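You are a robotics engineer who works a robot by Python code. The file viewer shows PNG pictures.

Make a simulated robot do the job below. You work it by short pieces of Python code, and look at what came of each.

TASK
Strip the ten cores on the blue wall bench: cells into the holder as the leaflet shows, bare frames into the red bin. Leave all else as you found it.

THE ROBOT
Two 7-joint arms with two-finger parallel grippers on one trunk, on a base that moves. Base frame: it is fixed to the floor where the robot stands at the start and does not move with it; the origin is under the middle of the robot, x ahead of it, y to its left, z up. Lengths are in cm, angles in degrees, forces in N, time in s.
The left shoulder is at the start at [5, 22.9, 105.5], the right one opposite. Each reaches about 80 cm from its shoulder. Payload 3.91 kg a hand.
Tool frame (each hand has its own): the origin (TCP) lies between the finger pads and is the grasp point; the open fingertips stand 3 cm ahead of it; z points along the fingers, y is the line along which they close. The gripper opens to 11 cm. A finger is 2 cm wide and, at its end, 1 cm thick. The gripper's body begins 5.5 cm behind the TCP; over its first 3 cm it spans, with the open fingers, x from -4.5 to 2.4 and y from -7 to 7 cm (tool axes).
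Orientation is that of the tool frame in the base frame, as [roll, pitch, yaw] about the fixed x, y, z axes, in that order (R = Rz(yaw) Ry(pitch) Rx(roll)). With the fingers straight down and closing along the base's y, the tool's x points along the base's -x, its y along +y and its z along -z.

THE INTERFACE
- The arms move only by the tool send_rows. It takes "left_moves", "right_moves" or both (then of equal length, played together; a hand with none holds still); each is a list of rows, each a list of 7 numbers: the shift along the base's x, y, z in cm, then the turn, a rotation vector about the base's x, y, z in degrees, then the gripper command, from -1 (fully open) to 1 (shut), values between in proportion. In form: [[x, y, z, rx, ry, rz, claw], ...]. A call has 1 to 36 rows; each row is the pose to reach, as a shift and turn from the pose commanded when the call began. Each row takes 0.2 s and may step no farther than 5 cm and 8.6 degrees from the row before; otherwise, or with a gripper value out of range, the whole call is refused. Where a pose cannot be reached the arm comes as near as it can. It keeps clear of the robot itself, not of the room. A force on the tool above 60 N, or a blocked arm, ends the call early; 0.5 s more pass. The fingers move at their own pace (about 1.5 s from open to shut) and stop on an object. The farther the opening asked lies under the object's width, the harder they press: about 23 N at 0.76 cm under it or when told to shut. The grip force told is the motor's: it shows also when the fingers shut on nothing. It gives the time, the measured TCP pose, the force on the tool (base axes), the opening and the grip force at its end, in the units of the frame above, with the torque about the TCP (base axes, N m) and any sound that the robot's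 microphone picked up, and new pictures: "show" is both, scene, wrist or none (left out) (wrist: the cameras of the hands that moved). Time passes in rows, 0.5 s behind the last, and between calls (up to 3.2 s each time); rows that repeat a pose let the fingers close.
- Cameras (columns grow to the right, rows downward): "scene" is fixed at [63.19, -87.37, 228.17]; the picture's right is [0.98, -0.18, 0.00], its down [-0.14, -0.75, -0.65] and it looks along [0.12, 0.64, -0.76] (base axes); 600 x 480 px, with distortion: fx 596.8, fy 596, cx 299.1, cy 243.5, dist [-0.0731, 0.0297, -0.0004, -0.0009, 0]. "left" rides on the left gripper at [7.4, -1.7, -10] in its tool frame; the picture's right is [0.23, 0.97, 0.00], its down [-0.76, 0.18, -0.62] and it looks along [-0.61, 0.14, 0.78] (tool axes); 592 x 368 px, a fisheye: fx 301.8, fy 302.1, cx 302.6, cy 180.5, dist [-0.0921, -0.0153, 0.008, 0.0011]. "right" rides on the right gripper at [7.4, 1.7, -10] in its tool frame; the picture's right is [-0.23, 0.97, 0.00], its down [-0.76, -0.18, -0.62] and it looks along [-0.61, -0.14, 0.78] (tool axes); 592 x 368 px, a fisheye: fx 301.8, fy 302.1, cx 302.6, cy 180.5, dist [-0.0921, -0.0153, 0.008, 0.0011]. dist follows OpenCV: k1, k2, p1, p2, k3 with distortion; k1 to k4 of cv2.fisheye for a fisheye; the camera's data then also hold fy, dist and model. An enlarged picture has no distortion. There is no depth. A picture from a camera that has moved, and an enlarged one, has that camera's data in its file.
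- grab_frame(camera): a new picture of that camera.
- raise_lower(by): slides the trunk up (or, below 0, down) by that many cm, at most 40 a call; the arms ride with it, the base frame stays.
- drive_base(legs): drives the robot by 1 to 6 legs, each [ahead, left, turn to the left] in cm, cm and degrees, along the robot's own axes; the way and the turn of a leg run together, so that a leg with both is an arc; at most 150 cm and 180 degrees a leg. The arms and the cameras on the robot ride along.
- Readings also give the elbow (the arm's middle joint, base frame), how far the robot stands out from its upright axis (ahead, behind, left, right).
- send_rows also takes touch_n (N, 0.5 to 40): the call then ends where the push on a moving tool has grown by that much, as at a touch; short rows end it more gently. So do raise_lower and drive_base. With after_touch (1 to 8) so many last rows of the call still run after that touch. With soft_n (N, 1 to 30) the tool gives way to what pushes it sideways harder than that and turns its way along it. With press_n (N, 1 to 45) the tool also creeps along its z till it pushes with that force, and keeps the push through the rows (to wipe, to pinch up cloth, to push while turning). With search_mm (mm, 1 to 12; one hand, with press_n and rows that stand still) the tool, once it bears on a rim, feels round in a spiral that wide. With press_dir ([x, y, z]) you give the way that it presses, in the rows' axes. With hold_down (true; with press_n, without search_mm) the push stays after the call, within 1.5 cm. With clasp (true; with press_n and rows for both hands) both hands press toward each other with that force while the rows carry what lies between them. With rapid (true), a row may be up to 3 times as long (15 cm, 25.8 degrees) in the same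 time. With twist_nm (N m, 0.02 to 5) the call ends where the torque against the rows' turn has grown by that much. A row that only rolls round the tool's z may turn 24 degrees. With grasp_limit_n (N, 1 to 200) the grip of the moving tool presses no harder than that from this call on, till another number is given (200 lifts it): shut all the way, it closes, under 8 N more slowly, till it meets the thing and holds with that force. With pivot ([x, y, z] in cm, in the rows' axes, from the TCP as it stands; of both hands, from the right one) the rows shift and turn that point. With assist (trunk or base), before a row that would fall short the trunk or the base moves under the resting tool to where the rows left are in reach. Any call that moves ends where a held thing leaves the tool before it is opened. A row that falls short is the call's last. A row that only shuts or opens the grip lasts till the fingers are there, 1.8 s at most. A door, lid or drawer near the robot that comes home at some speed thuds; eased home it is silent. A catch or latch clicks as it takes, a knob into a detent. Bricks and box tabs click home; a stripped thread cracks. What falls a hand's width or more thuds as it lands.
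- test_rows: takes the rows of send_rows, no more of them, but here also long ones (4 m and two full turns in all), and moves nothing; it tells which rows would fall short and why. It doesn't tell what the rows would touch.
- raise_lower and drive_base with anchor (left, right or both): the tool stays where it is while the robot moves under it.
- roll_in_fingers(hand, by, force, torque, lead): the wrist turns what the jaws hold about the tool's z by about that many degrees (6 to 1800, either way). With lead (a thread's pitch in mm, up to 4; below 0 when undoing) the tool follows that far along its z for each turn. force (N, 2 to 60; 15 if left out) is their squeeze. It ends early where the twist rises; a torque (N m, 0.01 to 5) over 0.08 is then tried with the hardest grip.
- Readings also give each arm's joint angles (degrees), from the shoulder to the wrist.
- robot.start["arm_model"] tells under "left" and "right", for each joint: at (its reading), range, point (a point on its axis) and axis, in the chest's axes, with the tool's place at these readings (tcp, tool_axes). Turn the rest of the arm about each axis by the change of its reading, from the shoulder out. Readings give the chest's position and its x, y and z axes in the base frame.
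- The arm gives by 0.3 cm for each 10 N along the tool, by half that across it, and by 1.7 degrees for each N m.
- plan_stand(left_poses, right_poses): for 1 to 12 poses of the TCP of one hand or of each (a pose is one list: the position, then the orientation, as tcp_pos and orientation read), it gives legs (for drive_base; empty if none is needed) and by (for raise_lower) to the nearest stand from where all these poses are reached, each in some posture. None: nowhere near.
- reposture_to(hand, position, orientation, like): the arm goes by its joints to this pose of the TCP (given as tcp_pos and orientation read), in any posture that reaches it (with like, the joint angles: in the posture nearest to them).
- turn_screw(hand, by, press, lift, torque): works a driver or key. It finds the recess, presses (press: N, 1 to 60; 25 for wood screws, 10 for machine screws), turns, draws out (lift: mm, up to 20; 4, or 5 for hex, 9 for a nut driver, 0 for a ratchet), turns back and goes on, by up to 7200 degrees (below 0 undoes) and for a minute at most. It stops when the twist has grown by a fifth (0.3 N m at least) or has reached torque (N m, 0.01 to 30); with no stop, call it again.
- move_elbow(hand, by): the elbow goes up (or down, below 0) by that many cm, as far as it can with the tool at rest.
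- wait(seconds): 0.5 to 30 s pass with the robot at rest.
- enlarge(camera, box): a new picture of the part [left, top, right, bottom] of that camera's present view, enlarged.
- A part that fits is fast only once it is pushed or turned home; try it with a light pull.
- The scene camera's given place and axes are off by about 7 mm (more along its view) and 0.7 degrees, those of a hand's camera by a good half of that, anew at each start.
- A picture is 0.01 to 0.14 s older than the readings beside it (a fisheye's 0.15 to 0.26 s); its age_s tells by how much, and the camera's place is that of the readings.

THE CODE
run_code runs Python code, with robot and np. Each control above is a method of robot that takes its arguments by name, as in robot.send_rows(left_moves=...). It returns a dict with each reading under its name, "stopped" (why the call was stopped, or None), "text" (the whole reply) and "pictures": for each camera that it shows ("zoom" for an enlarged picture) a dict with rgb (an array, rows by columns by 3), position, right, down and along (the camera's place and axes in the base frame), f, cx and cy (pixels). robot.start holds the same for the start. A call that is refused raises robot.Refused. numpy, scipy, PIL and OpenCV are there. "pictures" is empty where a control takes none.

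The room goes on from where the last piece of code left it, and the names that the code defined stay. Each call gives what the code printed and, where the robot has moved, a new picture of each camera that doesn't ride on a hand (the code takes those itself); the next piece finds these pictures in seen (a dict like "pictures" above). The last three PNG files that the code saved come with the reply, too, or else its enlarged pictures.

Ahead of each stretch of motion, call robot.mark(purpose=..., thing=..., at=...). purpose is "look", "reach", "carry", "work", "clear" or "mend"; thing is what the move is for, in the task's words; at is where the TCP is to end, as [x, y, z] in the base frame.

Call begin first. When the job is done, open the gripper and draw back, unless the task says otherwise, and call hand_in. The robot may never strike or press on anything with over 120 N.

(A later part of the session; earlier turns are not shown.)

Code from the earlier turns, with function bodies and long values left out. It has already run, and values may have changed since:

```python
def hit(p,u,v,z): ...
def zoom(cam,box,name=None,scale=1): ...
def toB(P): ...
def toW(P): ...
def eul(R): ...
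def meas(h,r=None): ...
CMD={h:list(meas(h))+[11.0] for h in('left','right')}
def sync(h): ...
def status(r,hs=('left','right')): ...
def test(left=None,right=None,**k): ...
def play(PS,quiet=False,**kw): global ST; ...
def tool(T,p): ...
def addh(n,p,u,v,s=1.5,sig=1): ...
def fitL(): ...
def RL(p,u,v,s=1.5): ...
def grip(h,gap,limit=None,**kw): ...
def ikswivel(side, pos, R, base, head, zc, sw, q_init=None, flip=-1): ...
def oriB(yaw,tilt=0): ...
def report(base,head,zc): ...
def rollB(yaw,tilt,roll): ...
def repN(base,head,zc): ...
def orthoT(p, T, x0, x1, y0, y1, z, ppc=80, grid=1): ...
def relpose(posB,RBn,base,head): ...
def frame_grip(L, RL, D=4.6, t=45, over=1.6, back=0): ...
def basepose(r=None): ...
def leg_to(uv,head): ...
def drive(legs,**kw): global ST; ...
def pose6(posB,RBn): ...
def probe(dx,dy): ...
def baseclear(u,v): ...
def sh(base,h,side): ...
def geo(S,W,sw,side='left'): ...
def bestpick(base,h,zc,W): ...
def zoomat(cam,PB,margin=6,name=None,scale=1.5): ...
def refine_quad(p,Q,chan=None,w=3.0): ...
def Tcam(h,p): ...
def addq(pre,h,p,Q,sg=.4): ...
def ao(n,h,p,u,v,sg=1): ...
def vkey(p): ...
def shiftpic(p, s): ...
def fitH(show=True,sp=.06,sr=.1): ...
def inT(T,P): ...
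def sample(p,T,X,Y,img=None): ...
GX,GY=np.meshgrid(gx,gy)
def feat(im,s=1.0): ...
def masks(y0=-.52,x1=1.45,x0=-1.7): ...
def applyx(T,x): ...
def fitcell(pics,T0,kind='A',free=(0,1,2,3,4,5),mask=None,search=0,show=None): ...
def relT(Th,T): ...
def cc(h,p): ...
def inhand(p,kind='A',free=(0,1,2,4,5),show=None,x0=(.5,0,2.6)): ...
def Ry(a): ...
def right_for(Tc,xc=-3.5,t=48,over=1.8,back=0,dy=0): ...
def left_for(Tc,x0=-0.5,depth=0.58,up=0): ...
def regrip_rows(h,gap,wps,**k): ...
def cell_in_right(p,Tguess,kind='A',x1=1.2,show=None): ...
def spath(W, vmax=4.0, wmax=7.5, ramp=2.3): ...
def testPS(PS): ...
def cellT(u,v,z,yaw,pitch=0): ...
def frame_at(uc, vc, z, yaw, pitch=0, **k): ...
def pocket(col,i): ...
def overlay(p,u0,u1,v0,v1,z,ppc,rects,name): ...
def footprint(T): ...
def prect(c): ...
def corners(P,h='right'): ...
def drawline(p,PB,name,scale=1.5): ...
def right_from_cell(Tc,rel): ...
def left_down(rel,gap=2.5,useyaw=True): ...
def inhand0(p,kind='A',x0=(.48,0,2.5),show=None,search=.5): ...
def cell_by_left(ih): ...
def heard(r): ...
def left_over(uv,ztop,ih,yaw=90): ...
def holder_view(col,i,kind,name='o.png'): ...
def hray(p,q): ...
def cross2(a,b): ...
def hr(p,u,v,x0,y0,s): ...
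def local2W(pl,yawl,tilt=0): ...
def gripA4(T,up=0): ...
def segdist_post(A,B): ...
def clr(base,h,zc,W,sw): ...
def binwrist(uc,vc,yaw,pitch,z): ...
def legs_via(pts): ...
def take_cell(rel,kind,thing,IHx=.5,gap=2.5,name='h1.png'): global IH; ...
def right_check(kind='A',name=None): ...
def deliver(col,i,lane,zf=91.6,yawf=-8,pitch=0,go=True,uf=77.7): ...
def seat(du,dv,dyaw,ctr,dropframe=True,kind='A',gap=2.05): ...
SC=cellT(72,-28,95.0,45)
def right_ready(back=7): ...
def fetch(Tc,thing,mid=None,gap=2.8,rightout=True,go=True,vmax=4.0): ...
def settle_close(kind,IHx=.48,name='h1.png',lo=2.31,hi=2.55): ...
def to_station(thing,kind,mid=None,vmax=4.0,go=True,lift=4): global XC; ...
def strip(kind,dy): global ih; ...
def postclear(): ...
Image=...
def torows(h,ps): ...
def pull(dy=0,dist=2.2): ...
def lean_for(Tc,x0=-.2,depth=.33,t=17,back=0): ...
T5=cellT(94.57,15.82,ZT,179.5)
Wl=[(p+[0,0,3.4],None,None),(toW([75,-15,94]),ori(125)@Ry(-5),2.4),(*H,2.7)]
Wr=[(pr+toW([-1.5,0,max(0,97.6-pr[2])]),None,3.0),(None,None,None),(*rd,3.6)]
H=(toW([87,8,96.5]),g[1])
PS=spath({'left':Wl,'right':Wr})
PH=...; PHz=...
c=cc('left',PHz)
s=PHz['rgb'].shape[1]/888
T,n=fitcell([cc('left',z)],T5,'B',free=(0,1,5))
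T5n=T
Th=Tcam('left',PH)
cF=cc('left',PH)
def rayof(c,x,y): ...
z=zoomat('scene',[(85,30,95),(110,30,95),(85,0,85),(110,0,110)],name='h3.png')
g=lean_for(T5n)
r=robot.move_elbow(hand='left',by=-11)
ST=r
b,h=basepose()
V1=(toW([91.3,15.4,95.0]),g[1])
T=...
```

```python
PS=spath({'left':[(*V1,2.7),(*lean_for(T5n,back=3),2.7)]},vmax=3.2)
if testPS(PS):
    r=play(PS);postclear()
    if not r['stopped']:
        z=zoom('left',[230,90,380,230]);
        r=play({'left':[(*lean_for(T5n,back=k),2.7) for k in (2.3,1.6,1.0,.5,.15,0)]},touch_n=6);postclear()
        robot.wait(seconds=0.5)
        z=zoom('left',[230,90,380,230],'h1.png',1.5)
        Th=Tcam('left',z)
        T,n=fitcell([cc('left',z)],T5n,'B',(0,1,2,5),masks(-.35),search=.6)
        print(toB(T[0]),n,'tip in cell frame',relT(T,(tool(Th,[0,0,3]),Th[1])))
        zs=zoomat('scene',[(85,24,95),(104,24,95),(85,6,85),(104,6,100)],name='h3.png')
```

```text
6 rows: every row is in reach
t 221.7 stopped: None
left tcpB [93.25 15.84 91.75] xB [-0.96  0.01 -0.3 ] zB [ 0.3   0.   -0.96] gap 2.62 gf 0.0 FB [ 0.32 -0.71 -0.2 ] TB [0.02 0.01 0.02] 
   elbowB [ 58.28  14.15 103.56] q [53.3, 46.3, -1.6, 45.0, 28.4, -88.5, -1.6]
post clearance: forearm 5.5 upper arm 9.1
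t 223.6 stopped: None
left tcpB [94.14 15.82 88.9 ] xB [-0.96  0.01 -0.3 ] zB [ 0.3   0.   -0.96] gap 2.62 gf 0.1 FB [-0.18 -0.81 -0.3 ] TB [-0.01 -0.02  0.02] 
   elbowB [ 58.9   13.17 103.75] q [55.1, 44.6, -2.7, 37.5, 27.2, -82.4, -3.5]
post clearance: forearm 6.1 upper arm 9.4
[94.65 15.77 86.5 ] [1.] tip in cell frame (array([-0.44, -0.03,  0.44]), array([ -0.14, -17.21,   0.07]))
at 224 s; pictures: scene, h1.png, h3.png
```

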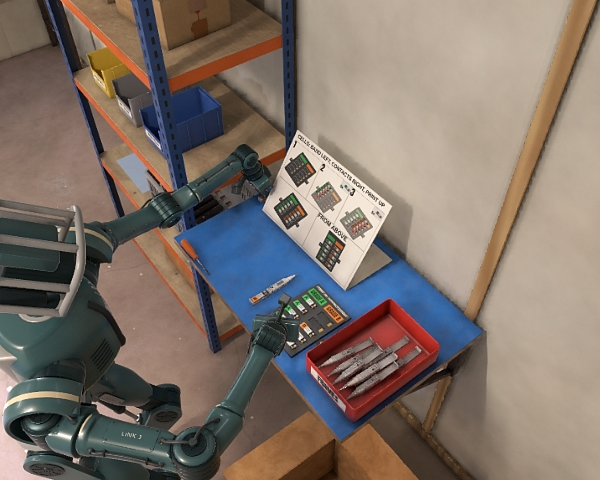

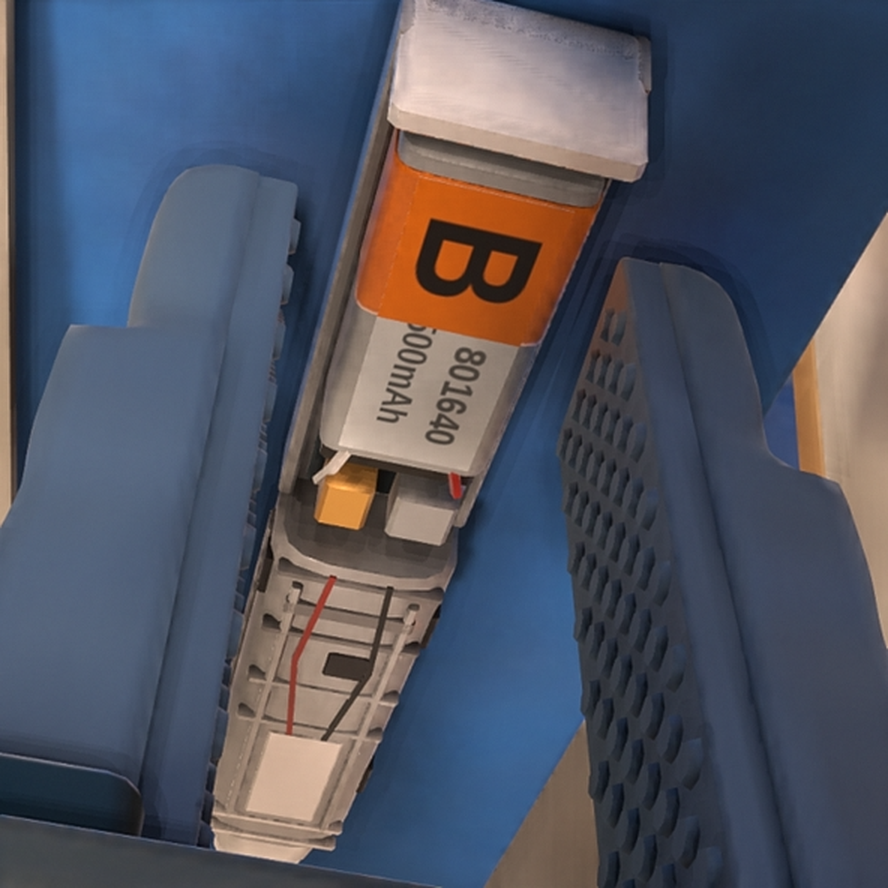

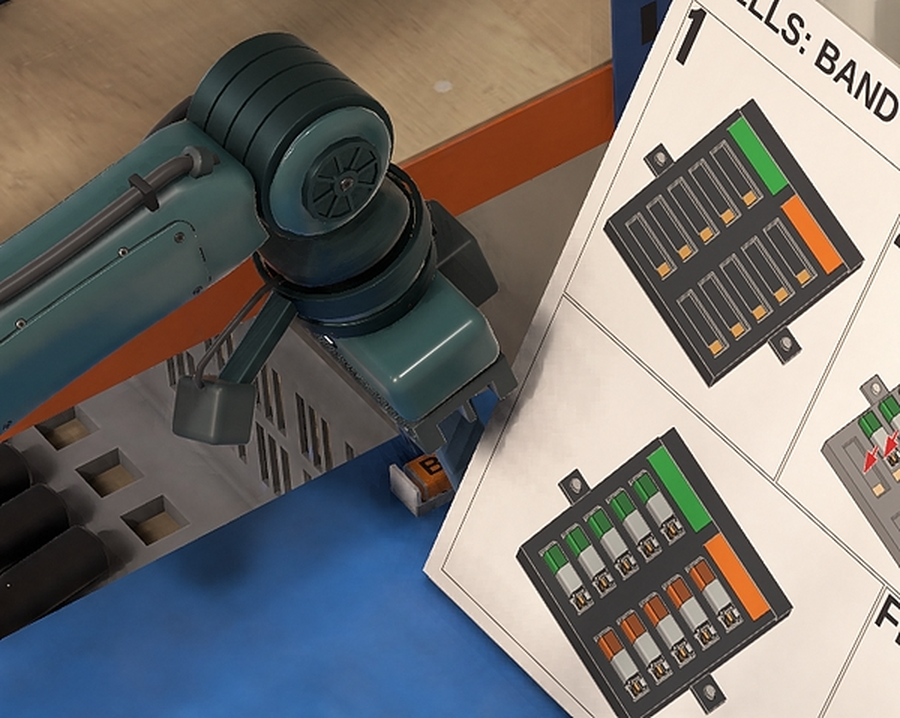

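```python
p,R,gp=CMD['left'];p2=p+[0,0,.08]
r=play({'left':[(p2,R,gp),(p2,R,0)]},grasp_limit_n=200)
z=zoom('left',[230,90,380,230],'h1.png',1.5);Th=Tcam('left',z)
T,n=fitcell([cc('left',z)],T,'B',(0,1,2,5),masks(-.35))
print(toB(T[0]),n,'tip in cell frame',relT(T,(tool(Th,[0,0,3]),Th[1])));IH5=(Th[1].T@(T[0]-Th[0]),Th[1].T@T[1]);print(IH5[0])
```

```text
t 224.8 stopped: None
left tcpB [94.14 15.86 88.89] xB [-0.96  0.01 -0.29] zB [ 0.29  0.   -0.96] gap 1.59 gf 23.1 FB [ 0.31 -0.04  0.7 ] TB [0.01 0.03 0.01] 
   elbowB [ 58.75  13.44 103.91] q [55.1, 44.7, -2.6, 37.6, 27.3, -82.6, -3.5]
[94.67 15.69 86.44] [0.98] tip in cell frame (array([-0.3 ,  0.03,  0.25]), array([ -0.15, -17.08,   0.33]))
[ 0.22 -0.03  2.67]
at 225 s; pictures: scene, h1.png
```

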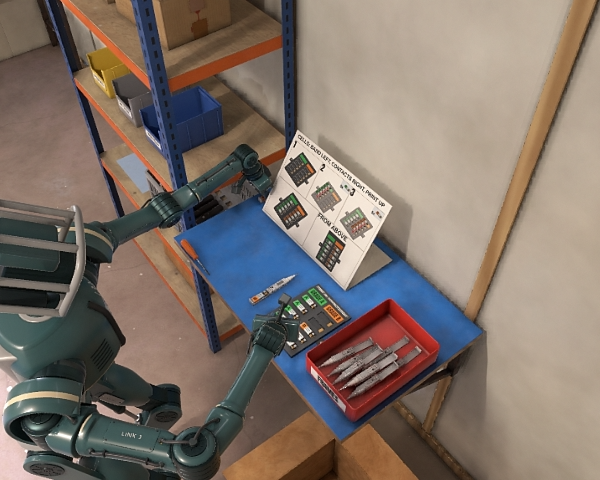

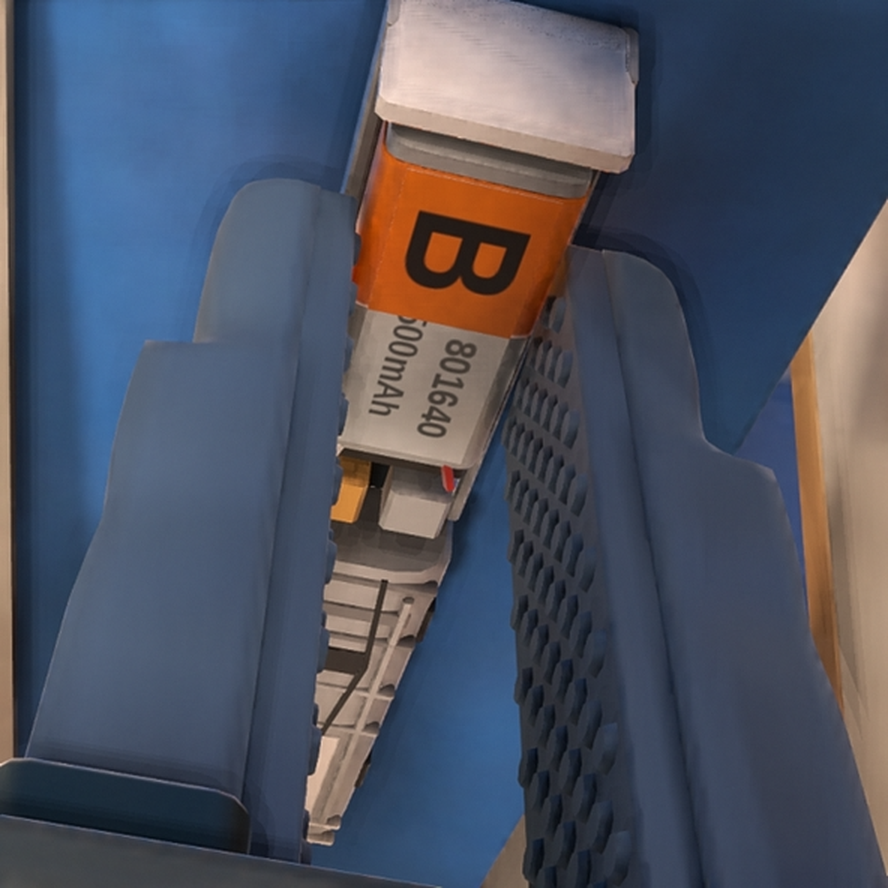

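```python
def hand_for(Tc,IH): R=Tc[1]@IH[1].T;return Tc[0]-R@IH[0],R
def leafdist(P):
    P=np.atleast_2d(P);d=np.array([.54,1])/np.hypot(.54,1)
    s=np.clip((P[:,0]-90.7)*d[0]+(P[:,2]-85)*d[1],0,31);v=np.clip(P[:,1],-30,12)
    Q=np.c_[90.7+s*d[0],v,85+s*d[1]];dist=np.linalg.norm(P-Q,axis=1)
    behind=(P[:,0]>90.7+.54*(P[:,2]-85));dist=np.where(behind,np.maximum(P[:,1]-12,0),dist)
    return dist
def evalpath(ps):
    out=[]
    for p,R,_ in ps:
        Tc=(p+R@IH5[0],R@IH5[1]);xs=np.linspace(2.3,-14.8,30);rad=np.interp(-xs,[9,12,14.8],[1.1,.6,.2])
        fr=(leafdist(np.array([toB(tool(Tc,[x,0,.6])) for x in xs]))-rad).min()
        body=leafdist(np.array([toB(tool((p,R),[x,y,-5.5])) for x in(-2.4,2.4) for y in(-5.5,5.5)]+[toB(tool((p,R),[-4.5,y,-5.5])) for y in (-1.7,1.7)]+[toB(tool((p,R),[x,y,3])) for x in(-1,1) for y in(-1.9,1.9)])).min()
        W=toB(tool((p,R),[0,0,-19]))
        out.append([*toB(p),fr,body,clr(b,h,114.5,W,35)[0],clr(b,h,114.5,W,60)[0]])
    print(np.round(out,1))
p,R,_=CMD['left'];T0=(p+R@IH5[0],R@IH5[1])
OUT=[(p+toW([-.5,0,1.6]),None,0),(*hand_for(cellT(87,14.0,90.2,186),IH5),0),(*hand_for(cellT(78.5,9,92,186),IH5),0)]
REST=[(*hand_for(cellT(75,0,93,150),IH5),0),(*hand_for(cellT(73,-15,94.2,95),IH5),0),(*hand_for((SC[0]+SC[1][:,0]*3+[0,0,-.5],SC[1]),IH5),0),(*hand_for(SC,IH5),0)]
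PS=spath({'left':OUT+REST},vmax=3.5);evalpath(PS['left']);testPS(PS)
```

```text
[[ 93.6  15.8  90.4   2.6   1.9   5.1   3.6]
 [ 90.9  15.1  91.4   2.1   1.3   4.6   2.4]
 [ 87.7  14.3  92.4   1.6   3.2   4.6   2.2]
 [ 84.7  12.9  93.2   0.7   6.2   5.3   2.9]
 [ 81.8  11.2  93.8  -0.3   9.    6.7   4.2]
 [ 78.8   9.5  94.4  -0.2  11.9   8.2   5.9]
 [ 77.4   7.8  94.8   1.   13.4   9.4   6.9]
 [ 76.7   6.   95.    1.8  14.   10.2   7.6]
 [ 76.    4.2  95.2   2.9  14.5  10.9   8.2]
 [ 75.3   2.4  95.4   4.1  15.1  11.6   8.7]
 [ 74.6   0.7  95.6   5.5  15.7  12.2   9.1]
 [ 74.3  -1.3  95.8   6.8  16.   12.7   9.4]
 [ 74.1  -3.3  95.9   8.2  16.2  13.2   9.5]
 [ 73.9  -5.2  96.1   9.7  16.5  13.    9.6]
 [ 73.7  -7.2  96.2  11.4  16.8  13.    9.1]
 [ 73.5  -9.2  96.4  13.2  17.1  13.1   8.6]
 [ 73.3 -11.2  96.6  15.1  17.5  13.4   8.4]
 [ 73.1 -13.1  96.7  17.   17.9  13.8   8.5]
 [ 73.1 -15.   96.8  18.2  18.   14.5   8.8]
 [ 73.3 -16.6  96.9  18.2  17.8  15.2   9.5]
 [ 73.5 -18.3  96.9  17.9  17.5  16.1  10.5]
 [ 73.8 -19.9  97.   17.5  17.1  17.2  11.8]
 [ 74.  -21.5  97.   17.1  16.7  18.6  13.4]
 [ 74.2 -23.2  97.1  16.8  16.5  20.   15.3]
 [ 74.5 -24.8  97.1  16.4  16.3  21.7  17.4]
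 [ 73.5 -26.6  97.4  17.4  17.4  23.   18.8]
 [ 72.4 -27.6  97.6  18.4  18.4  23.6  19.3]]
27 rows: every row is in reach
at 225 s; pictures: scene
```

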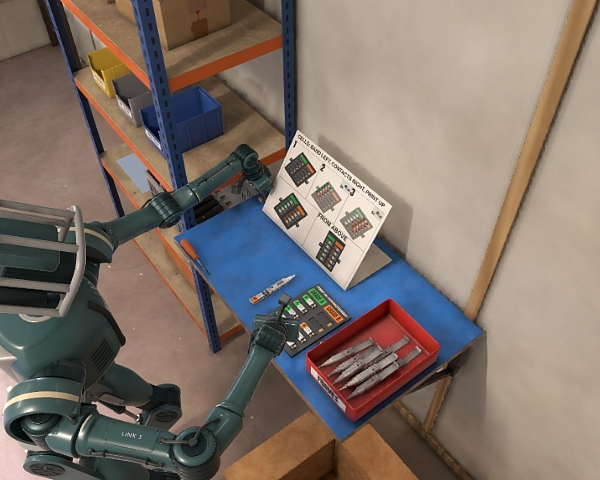

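```python
OUT=[(p+toW([-.5,0,1.6]),None,0),(*hand_for(cellT(88,14.9,90.2,185),IH5),0),(*hand_for(cellT(82,12.0,92.6,194),IH5),0),(*hand_for(cellT(77,8.5,94,194),IH5),0)]
REST=[(*hand_for(cellT(74.5,0,94,155),IH5),0),(*hand_for(cellT(73,-15,94.4,95),IH5),0),(*hand_for((SC[0]+SC[1][:,0]*3+[0,0,-.5],SC[1]),IH5),0),(*hand_for(SC,IH5),0)]
PS=spath({'left':OUT+REST},vmax=3.0);evalpath(PS['left'][:16]);testPS(PS)
```

```text
[[93.6 15.8 90.2  2.6  1.9  5.2  3.7]
 [91.5 15.5 91.3  2.4  1.6  4.5  2.4]
 [88.8 15.1 92.3  2.2  2.6  4.2  1.8]
 [86.2 14.2 93.3  2.   5.   4.6  2.2]
 [83.7 13.  94.3  1.8  7.5  5.6  3.1]
 [81.2 11.7 95.3  2.3 10.   6.8  4.4]
 [78.9 10.1 95.9  1.8 12.4  8.2  5.8]
 [76.5  8.4 96.6  3.1 14.8  9.7  7.3]
 [76.   6.9 96.6  3.3 15.4 10.4  7.8]
 [75.5  5.4 96.6  3.6 16.  11.   8.3]
 [75.1  3.8 96.6  4.1 16.2 11.5  8.7]
 [74.6  2.3 96.6  4.9 16.5 12.   9.1]
 [74.1  0.8 96.6  5.9 16.7 12.4  9.4]
 [73.9 -0.9 96.7  6.9 16.9 12.9  9.5]
 [73.8 -2.7 96.7  8.  16.9 13.   9.6]
 [73.7 -4.5 96.8  9.2 17.  12.9  9.7]]
30 rows: every row is in reach
at 225 s; pictures: scene
```

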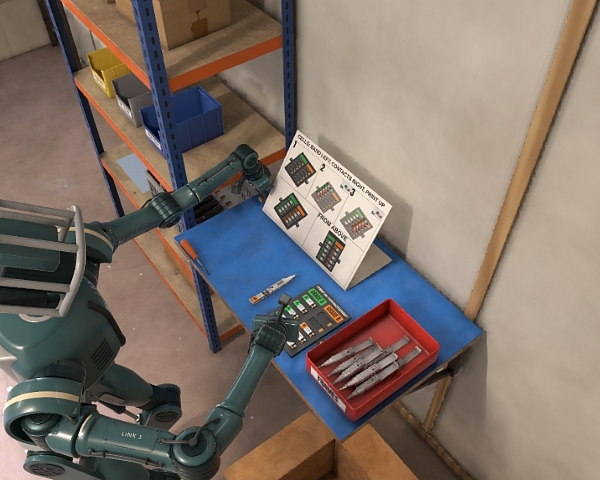

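```python
robot.mark(purpose='carry',thing='B core from beside the leaflet',at=list(map(float,REST[-1][0])))
r=play({'left':[(p+toW([-.5,0,1.6])*k,R,0) for k in (.3,.7,1)]})
robot.wait(seconds=0.5)
z=zoom('left',[230,90,380,230],'h1.png',1.5);Th=Tcam('left',z)
T,n=fitcell([cc('left',z)],(Th[0]+Th[1]@IH5[0],Th[1]@IH5[1]),'B',(0,1,2,4,5),masks(-.35))
rel=relT(Th,T);print(rel,n,toB(T[0]),ST['left_finger_gap'])
if n[0]>.9 and abs(rel[1][1]-17)<4 and rel[0][2]<2.85 and not r['stopped']:
    PS=spath({'left':OUT[1:]},vmax=3.0)
    r=play(PS);postclear()
    z=zoom('left',[230,90,380,230],'h2.png',1.5)
```

```text
t 225.7 stopped: None
left tcpB [93.65 15.76 90.39] xB [-0.96  0.01 -0.29] zB [ 0.29  0.   -0.96] gap 1.59 gf 23.0 FB [-0.94  0.8  -0.5 ] TB [ 0.01  0.02 -0.02] 
   elbowB [ 58.15  13.72 103.59] q [53.8, 45.6, -1.9, 42.1, 27.9, -85.9, -2.3]
(array([ 0.17, -0.02,  2.77]), array([ 0.16, 16.25, -0.29])) [0.98] [94.4  15.72 87.78] 1.59
t 228.4 stopped: None
left tcpB [76.43  8.35 96.3 ] xB [-0.93 -0.22 -0.3 ] zB [ 0.29  0.08 -0.96] gap 1.59 gf 22.8 FB [-0.31  0.04 -0.3 ] TB [0.   0.03 0.02] 
   elbowB [50.6  21.79 98.03] q [19.7, 52.8, 8.1, 106.0, 42.8, -114.3, 45.5]
post clearance: forearm 8.7 upper arm 13.0
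at 228 s; pictures: scene, h1.png, h2.png
```

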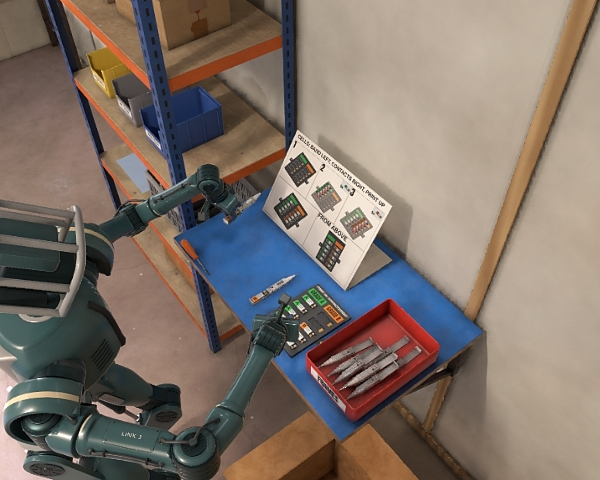

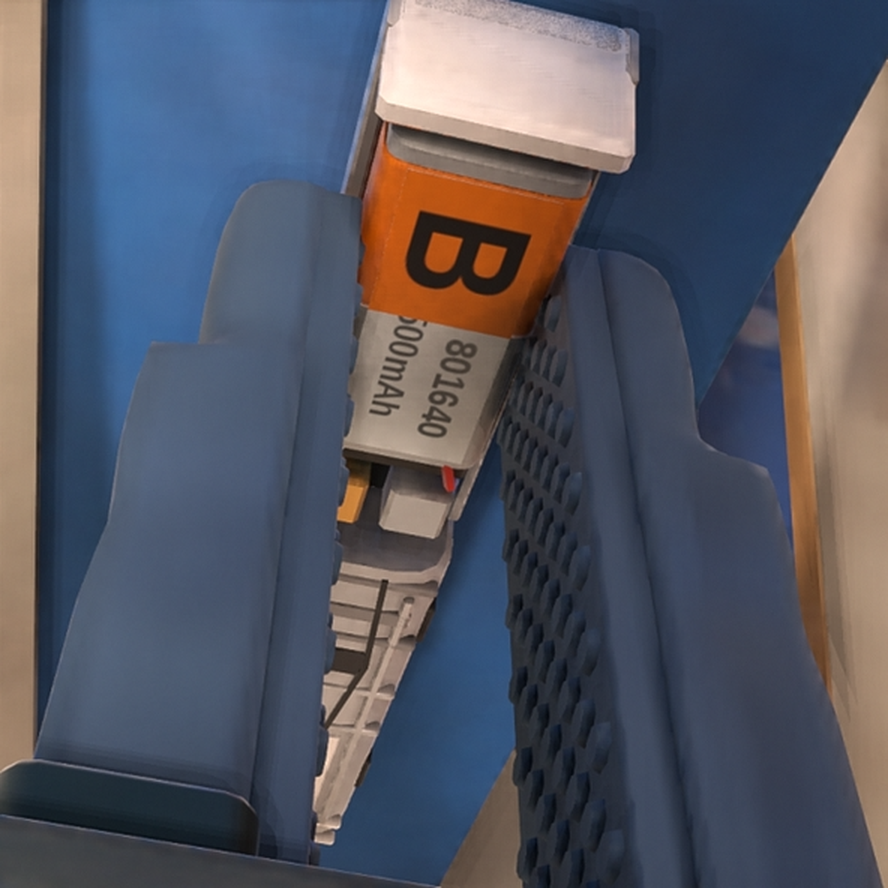

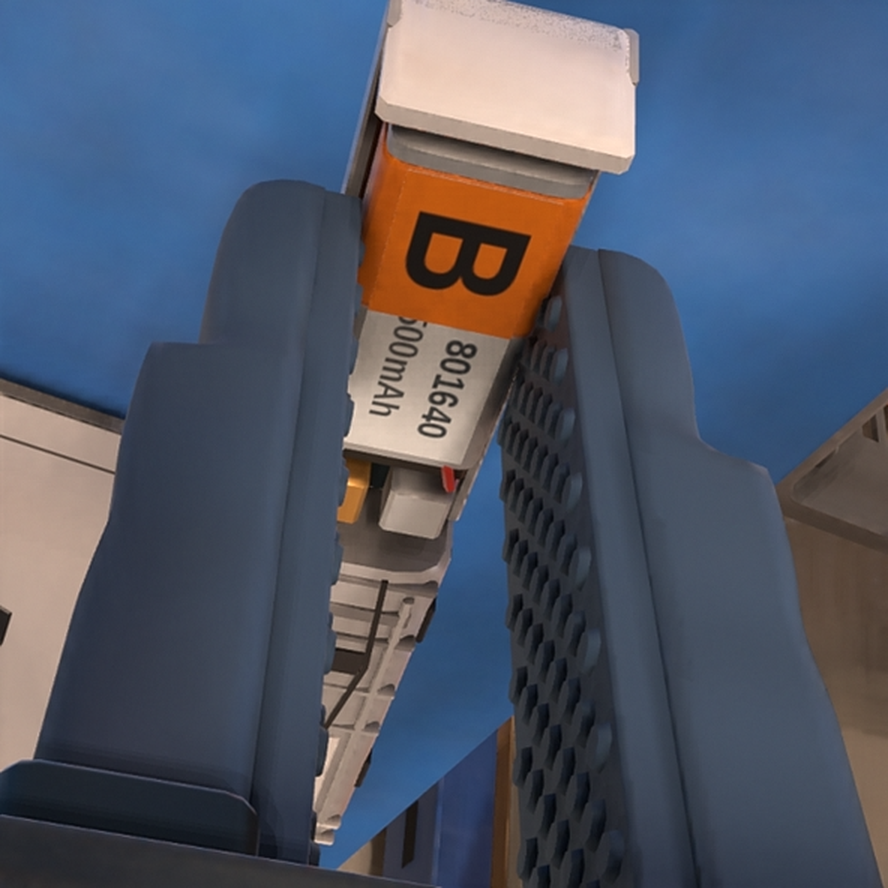

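```python
IH5=(np.array([.2,-.03,2.72]),Ry(16.9));XC=-3.45
REST=[(*hand_for(cellT(74.5,0,94,155),IH5),0),(*hand_for(cellT(73,-15,94.4,95),IH5),0),(*hand_for((SC[0]+SC[1][:,0]*3+[0,0,-.5],SC[1]),IH5),0),(*hand_for(SC,IH5),0)]
Rw=[(None,None,None)]*2+[(*right_for(SC,xc=XC,t=49,back=6),3.5),(*right_for(SC,xc=XC,t=49),3.2)]
PS=spath({'left':REST,'right':Rw})
for k in PS: PS[k].append(PS[k][-1])
p,R,_=PS['left'][-1];vert=(SC[0]-SC[1]@np.array([.45,0,2.46]),SC[1])
if testPS(PS):
    testPS({'left':PS['left']+[(*vert,0)]})
    robot.mark(purpose='carry',thing='B core from beside the leaflet',at=list(map(float,REST[-1][0])))
    r=play(PS);robot.wait(seconds=0.5)
    z=zoom('left',[230,90,380,230],'h2.png',1.5);Th=Tcam('left',z)
    Tc,n=fitcell([cc('left',z)],(Th[0]+Th[1]@IH5[0],Th[1]@IH5[1]),'B',(0,1,2,5),masks(-.35));print(relT(Th,Tc),n)
    z=zoomat('right',[toB(tool(Tc,q)) for q in[(2,2.2,0),(2,-2.2,0),(-6,2.2,0),(-6,-2.2,0)]],name='h1.png')
    Thr=Tcam('right',z);m=(GX<-.45)&(GX>-1.95)&(np.abs(GY)<.72);best=None
    for dx in(-.25,0,.25):
      for dy in(-.3,0,.3):
        T,n=fitcell([cc('right',z)],(tool(Tc,[dx,dy,.15]),Tc[1]),'B',mask=m,free=(0,1))
        if best is None or n[0]>best[1][0]: best=(T,n)
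    rr=relT(Thr,best[0]);print('cell in right',rr,best[1])
```

```text
24 rows: every row is in reach
25 rows: every row is in reach
t 233.9 stopped: None
left tcpB [ 72.77 -27.48  97.2 ] xB [ 0.67  0.68 -0.29] zB [-0.2  -0.21 -0.96] gap 1.59 gf 23.0 FB [-0.09 -0.4   0.3 ] TB [0.04 0.03 0.02] 
   elbowB [ 60.82  -0.08 105.93] q [69.6, 24.2, -48.4, 66.7, 75.1, -104.9, -70.0]
right tcpB [ 68.88 -31.01  95.02] xB [0.46 0.46 0.75] zB [ 0.53  0.53 -0.66] gap 3.17 gf 0.0 FB [ 0.72  0.09 -0.7 ] TB [-0.02  0.01  0.  ] 
   elbowB [ 32.57 -55.13 112.35] q [85.9, 12.5, -97.6, 73.5, -72.9, 34.0, -24.5]
(array([ 0.22, -0.03,  2.66]), array([-0.05, 16.9 , -0.34])) [0.98]
cell in right (array([2.83, 0.27, 3.99]), array([ -0.03, -49.24,  -0.65])) [0.84]
at 234 s; pictures: scene, h2.png, h1.png
```

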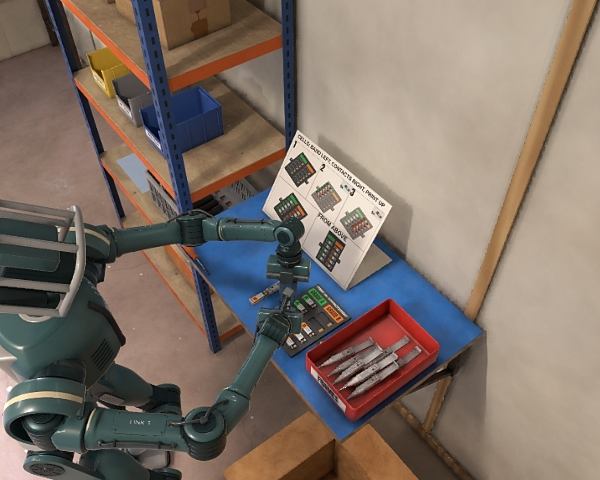

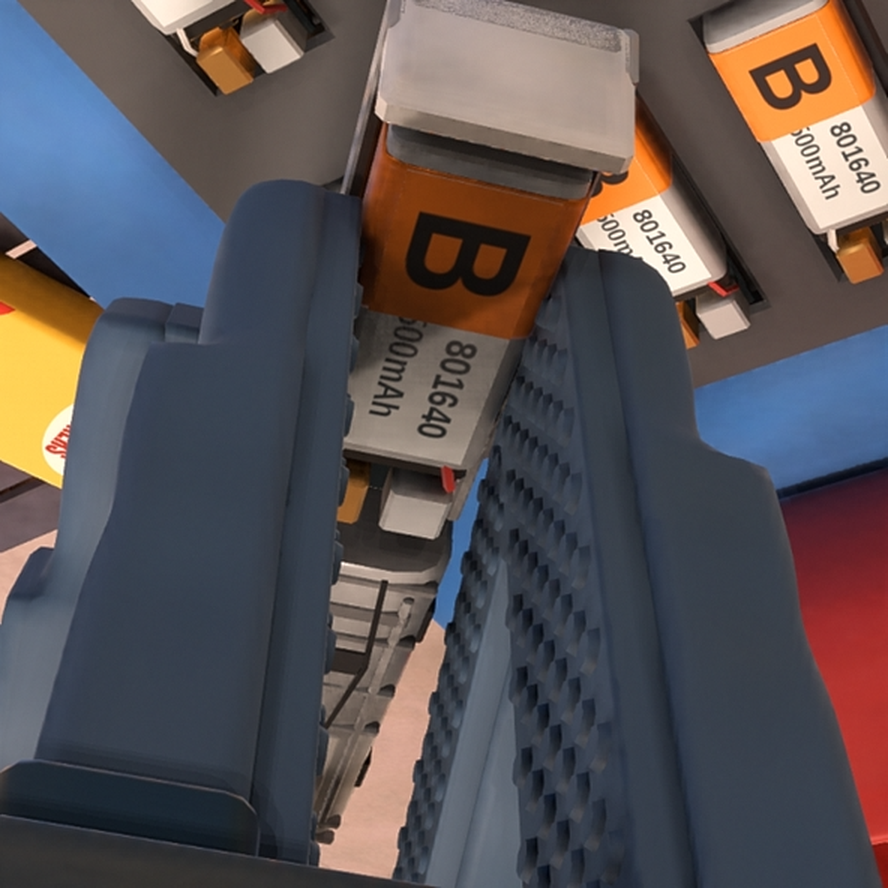

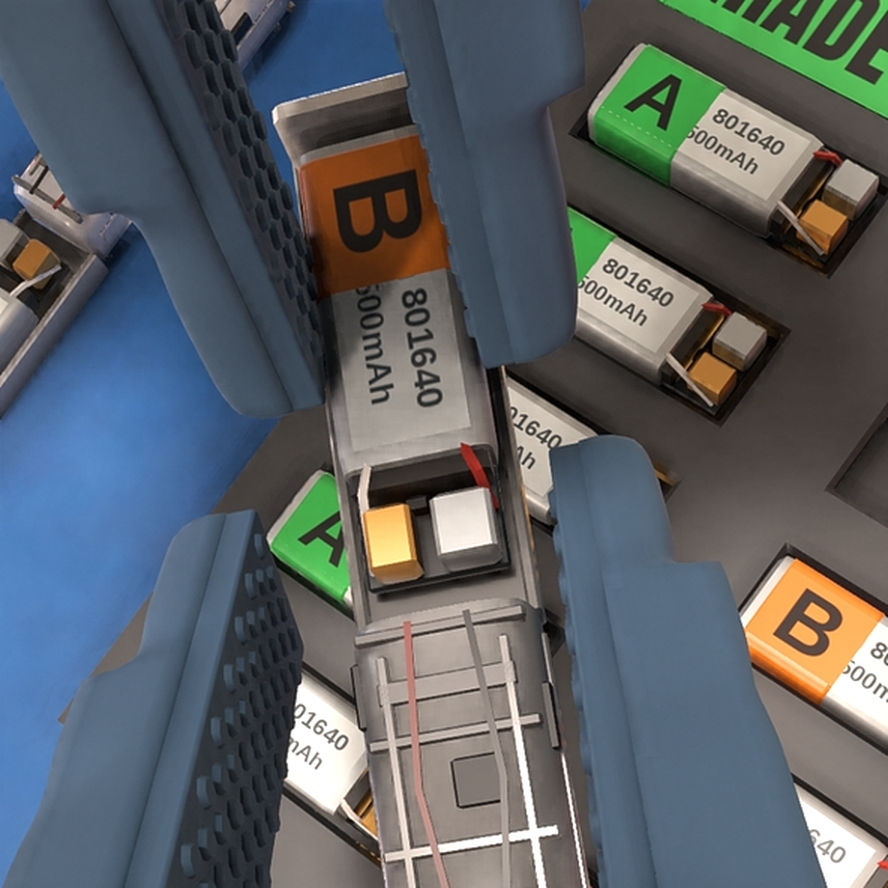

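```python
p,R,gp=CMD['right'];p2=p+rr[0][1]*R[:,1]+.25*SC[1][:,0]
robot.mark(purpose='reach',thing='cradle of the core',at=list(map(float,p2)))
r=play({'right':[(p2,R,gp),(p2,R,0)]},quiet=True,grasp_limit_n=200)
print('right gap',r['right_finger_gap'],'F',r['right_wrist_force'],r['left_wrist_force'])
assert 1.8<r['right_finger_gap']<2.1
p,R,_=CMD['left'];Tcmd=(p+R@np.array([.21,-.03,2.68]),R@Ry(16.9))
tgt=(Tcmd[0]-Tcmd[1]@np.array([.46,-.04,2.44]),Tcmd[1])
robot.mark(purpose='reach',thing='cell of the core, upright grip for the pull',at=list(map(float,tgt[0])))
r=grip('left',2.4,quiet=True)
PS=spath({'left':[(*tgt,2.4)]},wmax=6)
if testPS(PS):
    r=play(PS);robot.wait(seconds=0.5)
    z=zoom('left',[230,90,380,230],'h2.png',1.5);rel,n,_=inhand0(z,'B',x0=(.48,0,2.5),search=.8);print(rel,n,ST['right_wrist_force'])
```

```text
right gap 1.96 F [0.8, -0.5, -0.1] [-0.2, 0.8, -0.3]
5 rows: every row is in reach
t 237.2 stopped: None
left tcpB [ 71.92 -28.33  97.11] xB [0.7  0.71 0.  ] zB [ 0. -0. -1.] gap 2.36 gf 0.1 FB [ 0.81 -0.62  1.2 ] TB [-0.01 -0.04 -0.02] 
   elbowB [ 61.47  -0.92 108.83] q [77.1, 23.3, -64.4, 71.2, 71.5, -104.6, -62.0]
(array([ 0.81, -0.03,  2.4 ]), array([ 0.  ,  0.  , -0.31])) [0.99] [0.2, -0.1, -0.3]
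at 238 s; pictures: scene, h2.png
```

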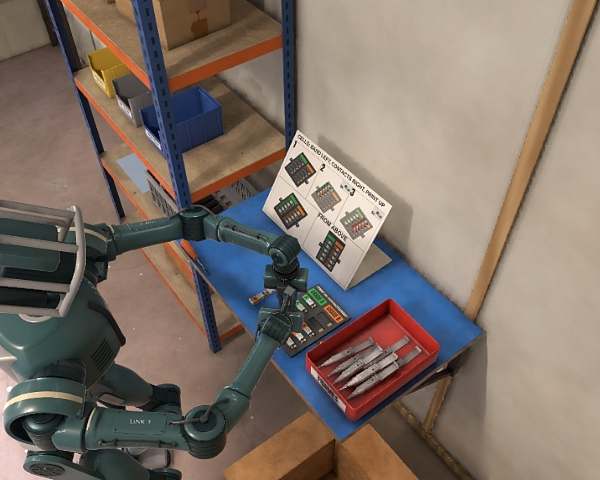

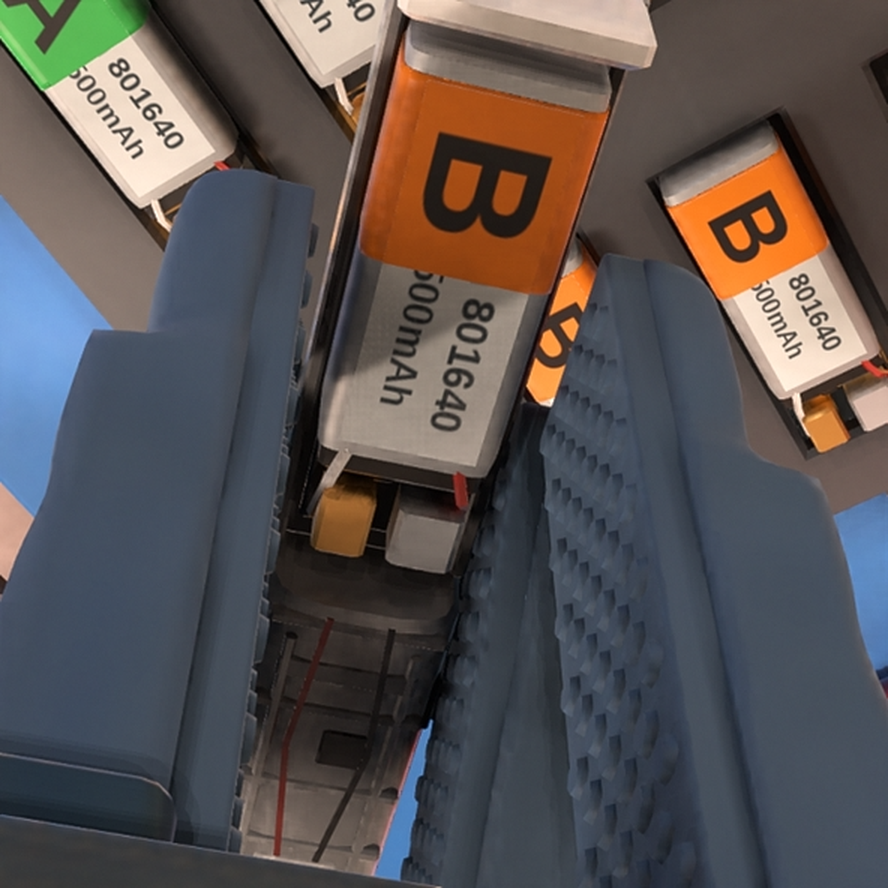

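```python
p,R,gp=CMD['left'];p2=p+R@np.array([.33,0,-.02])
r=play({'left':[(p2,R,gp),(p2,R,0)]},grasp_limit_n=200)
z=zoom('left',[230,90,380,230],'h2.png',1.5);ih,n,_=inhand0(z,'B',x0=(.48,0,2.45));print(ih,n)
if 1.45<r['left_finger_gap']<1.65 and ih[0][2]<2.58:
    p,R,_=CMD['left'];nrm=-R[:,2]
    robot.mark(purpose='work',thing='pull the cell out of its frame',at=list(map(float,p+nrm*2.2)))
    r=play({'left':[(p+nrm*k*2.2,R,0) for k in (.12,.32,.52,.72,.9,1)]},touch_n=24)
    z=zoom('left',[230,90,380,230],'h1.png',1.5);ih,n,_=inhand0(z,'B',x0=ih[0]);print('after pull',ih,n,heard(r))
    deliver('B',3,-52.0,zf=92.6,yawf=-6,uf=78.2,go=False)
```

```text
t 238.3 stopped: None
left tcpB [ 72.18 -28.1   97.24] xB [ 0.7   0.71 -0.  ] zB [ 0.   -0.01 -1.  ] gap 1.54 gf 23.4 FB [-0.31 -0.18 -0.8 ] TB [-0.01 -0.02 -0.01] 
   elbowB [ 61.33  -0.66 109.24] q [77.1, 23.6, -64.3, 70.8, 71.6, -104.6, -62.7]
(array([ 0.37, -0.04,  2.38]), array([ 0.  ,  0.  , -0.27])) [0.98]
t 240.0 stopped: None
left tcpB [ 72.06 -28.08  99.51] xB [ 0.7   0.71 -0.  ] zB [ 0.   -0.01 -1.  ] gap 1.54 gf 23.4 FB [ 0.36  0.05 -0.7 ] TB [ 0.03  0.03 -0.03] 
   elbowB [ 61.55  -0.39 111.36] q [81.8, 24.3, -67.7, 70.5, 76.2, -104.7, -61.9]
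  >> heard: pop
after pull (array([ 0.36, -0.04,  2.39]), array([-0. ,  0. , -0.3])) [0.99] ['heard: pop']
lowest hand corner 94.7
11 rows: every row is in reach
at 240 s; pictures: scene, h2.png, h1.png
```

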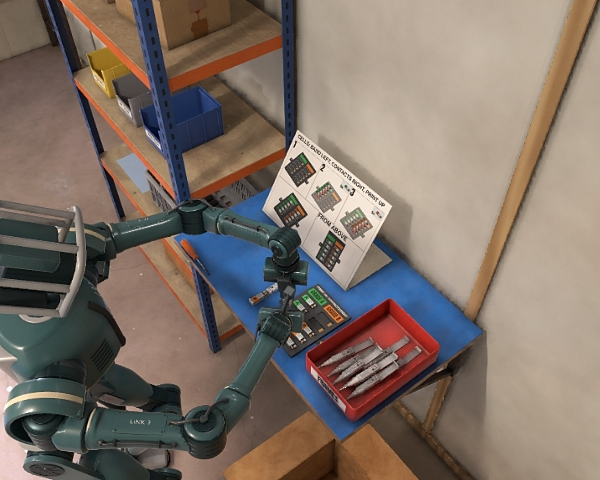

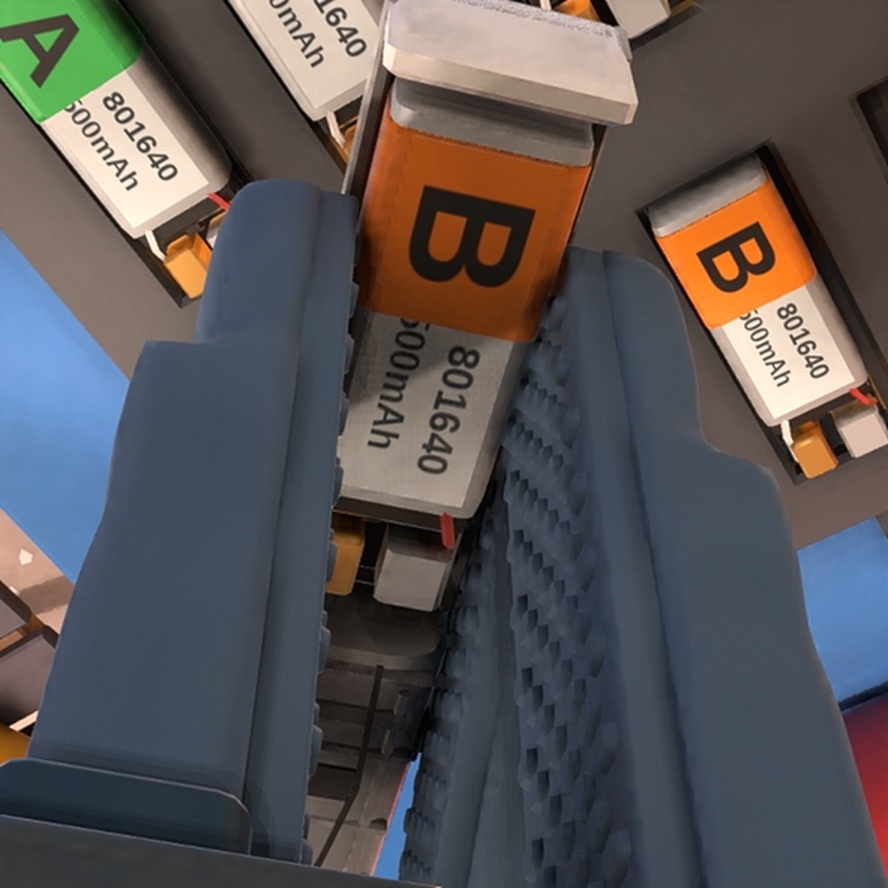

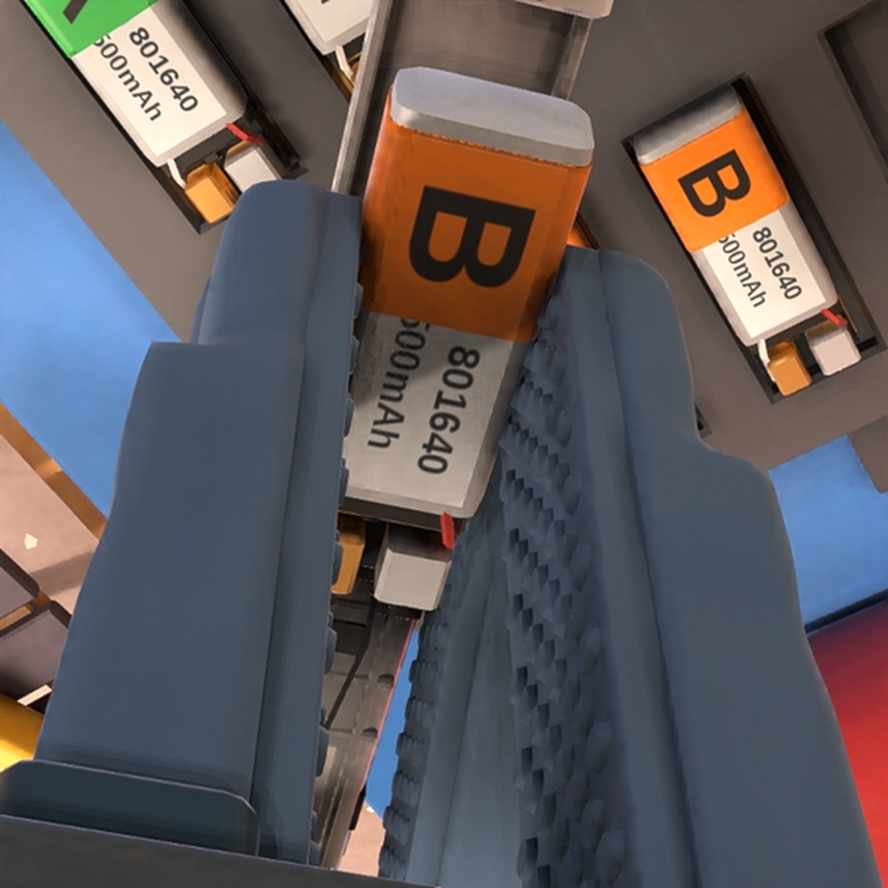

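```python
legs,mn=legs_via([((19,-9.4),-37)])
for uv,hd in [((19,-9.4),-37),((19.5,-8.8),-38)]:
    SL=np.r_[sh(np.array(uv),hd,'left'),114.5];SR=np.r_[sh(np.array(uv),hd,'right'),114.5]
    Wp=np.array([80.1,-34.3,108.3]);Wb=toB(tool(frame_at(78.2,-52,92.6,-6,0,xc=-3.45,t=49),[0,0,-19]))
    print(uv,hd,'room',round(baseclear(*uv),1),'pB4',np.linalg.norm(SL-Wp).round(1),'bin',np.linalg.norm(SR-Wb).round(1),'station R',np.linalg.norm(SR-toB(tool(right_for(SC,xc=-3.45,t=49),[0,0,-19]))).round(1))
print(basepose(),baseclear(*basepose()[0]))
```

```text
[[1.1, 5.3, -7.1]] least room 31.0
(19, -9.4) -37 room 31.0 pB4 59.4 bin 60.8 station R 51.1
(19.5, -8.8) -38 room 31.1 pB4 59.1 bin 61.0 station R 51.2
(array([ 15.14, -13.17]), -29.900000000000002) 31.30533904538863
at 240 s; pictures: none, as the robot has not moved
```

```python
Wb=toB(tool(frame_at(77.3,-52.5,92.6,-8,0,xc=-3.45,t=49),[0,0,-19]));res=[]
for u in np.arange(17,34,.5):
  for v in np.arange(-12,0,.5):
    if baseclear(u,v)<31.0: continue
    for hd in range(-46,-24):
        SL=np.r_[sh(np.array([u,v]),hd,'left'),114.5];SR=np.r_[sh(np.array([u,v]),hd,'right'),114.5]
        res.append((round(max(np.linalg.norm(SL-Wp),np.linalg.norm(SR-Wb)),1),u,v,hd,round(np.hypot(u-15.1,v+13.2),1)))
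res.sort()
for lim in (7,10,13,20): print(lim,[tuple(map(float,x)) for x in res if x[4]<lim][:2])
```

```text
7 [(59.5, 20.0, -8.5, -37.0, 6.8), (59.7, 20.0, -8.5, -36.0, 6.8)]
10 [(58.9, 22.0, -6.5, -38.0, 9.6), (59.0, 21.5, -7.0, -38.0, 8.9)]
13 [(57.5, 25.0, -5.0, -40.0, 12.9), (57.7, 25.0, -5.0, -39.0, 12.9)]
20 [(54.6, 31.5, -2.0, -43.0, 19.9), (54.7, 31.0, -2.5, -43.0, 19.2)]
at 240 s; pictures: none, as the robot has not moved
```

```python
legs,mn=legs_via([((22.5,-6.1),-38.5)])
if mn>30.8:
    robot.mark(purpose='carry',thing='cell B to the far pocket, bare frame to the red bin',at=list(map(float,toW([76.6,-29.5,99.5]))))
    r=drive(legs);print(baseclear(*basepose()[0]))
    deliver('B',4,-52.5,zf=92.6,yawf=-8,uf=77.5,go=False)
    z=zoom('left',[230,90,380,230],'h1.png',1.5);ih,n,_=inhand0(z,'B',x0=ih[0]);print(ih,n)
```

```text
[[2.1, 10.0, -8.6]] least room 31.13
t 241.7 stopped: None
left tcpB [ 76.64 -29.11  99.49] xB [ 0.8  0.6 -0. ] zB [ 0.   -0.01 -1.  ] gap 1.54 gf 22.8 FB [-0.54 -0.18  0.6 ] TB [ 0.01 -0.03  0.03] 
   elbowB [ 70.33  -0.43 110.92] q [81.8, 24.2, -67.7, 70.5, 76.2, -104.7, -61.9]
right tcpB [ 73.26 -31.58  95.19] xB [0.53 0.39 0.75] zB [ 0.6   0.45 -0.66] gap 1.95 gf 23.1 FB [ 0.76  0.41 -0.6 ] TB [-0.01 -0.    0.02] 
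   elbowB [ 33.84 -49.86 112.16] q [86.0, 11.9, -97.0, 72.5, -72.4, 34.7, -25.1]
base (array([22.73, -6.41]), -38.5) [62.5, 29.5, 41.2, 33.9] [23.1, 4.58, 114.69]
31.038633990933565
lowest hand corner 94.7
13 rows: every row is in reach
(array([ 0.36, -0.04,  2.39]), array([-0.  , -0.  , -0.28])) [0.97]
at 242 s; pictures: scene, h1.png
```

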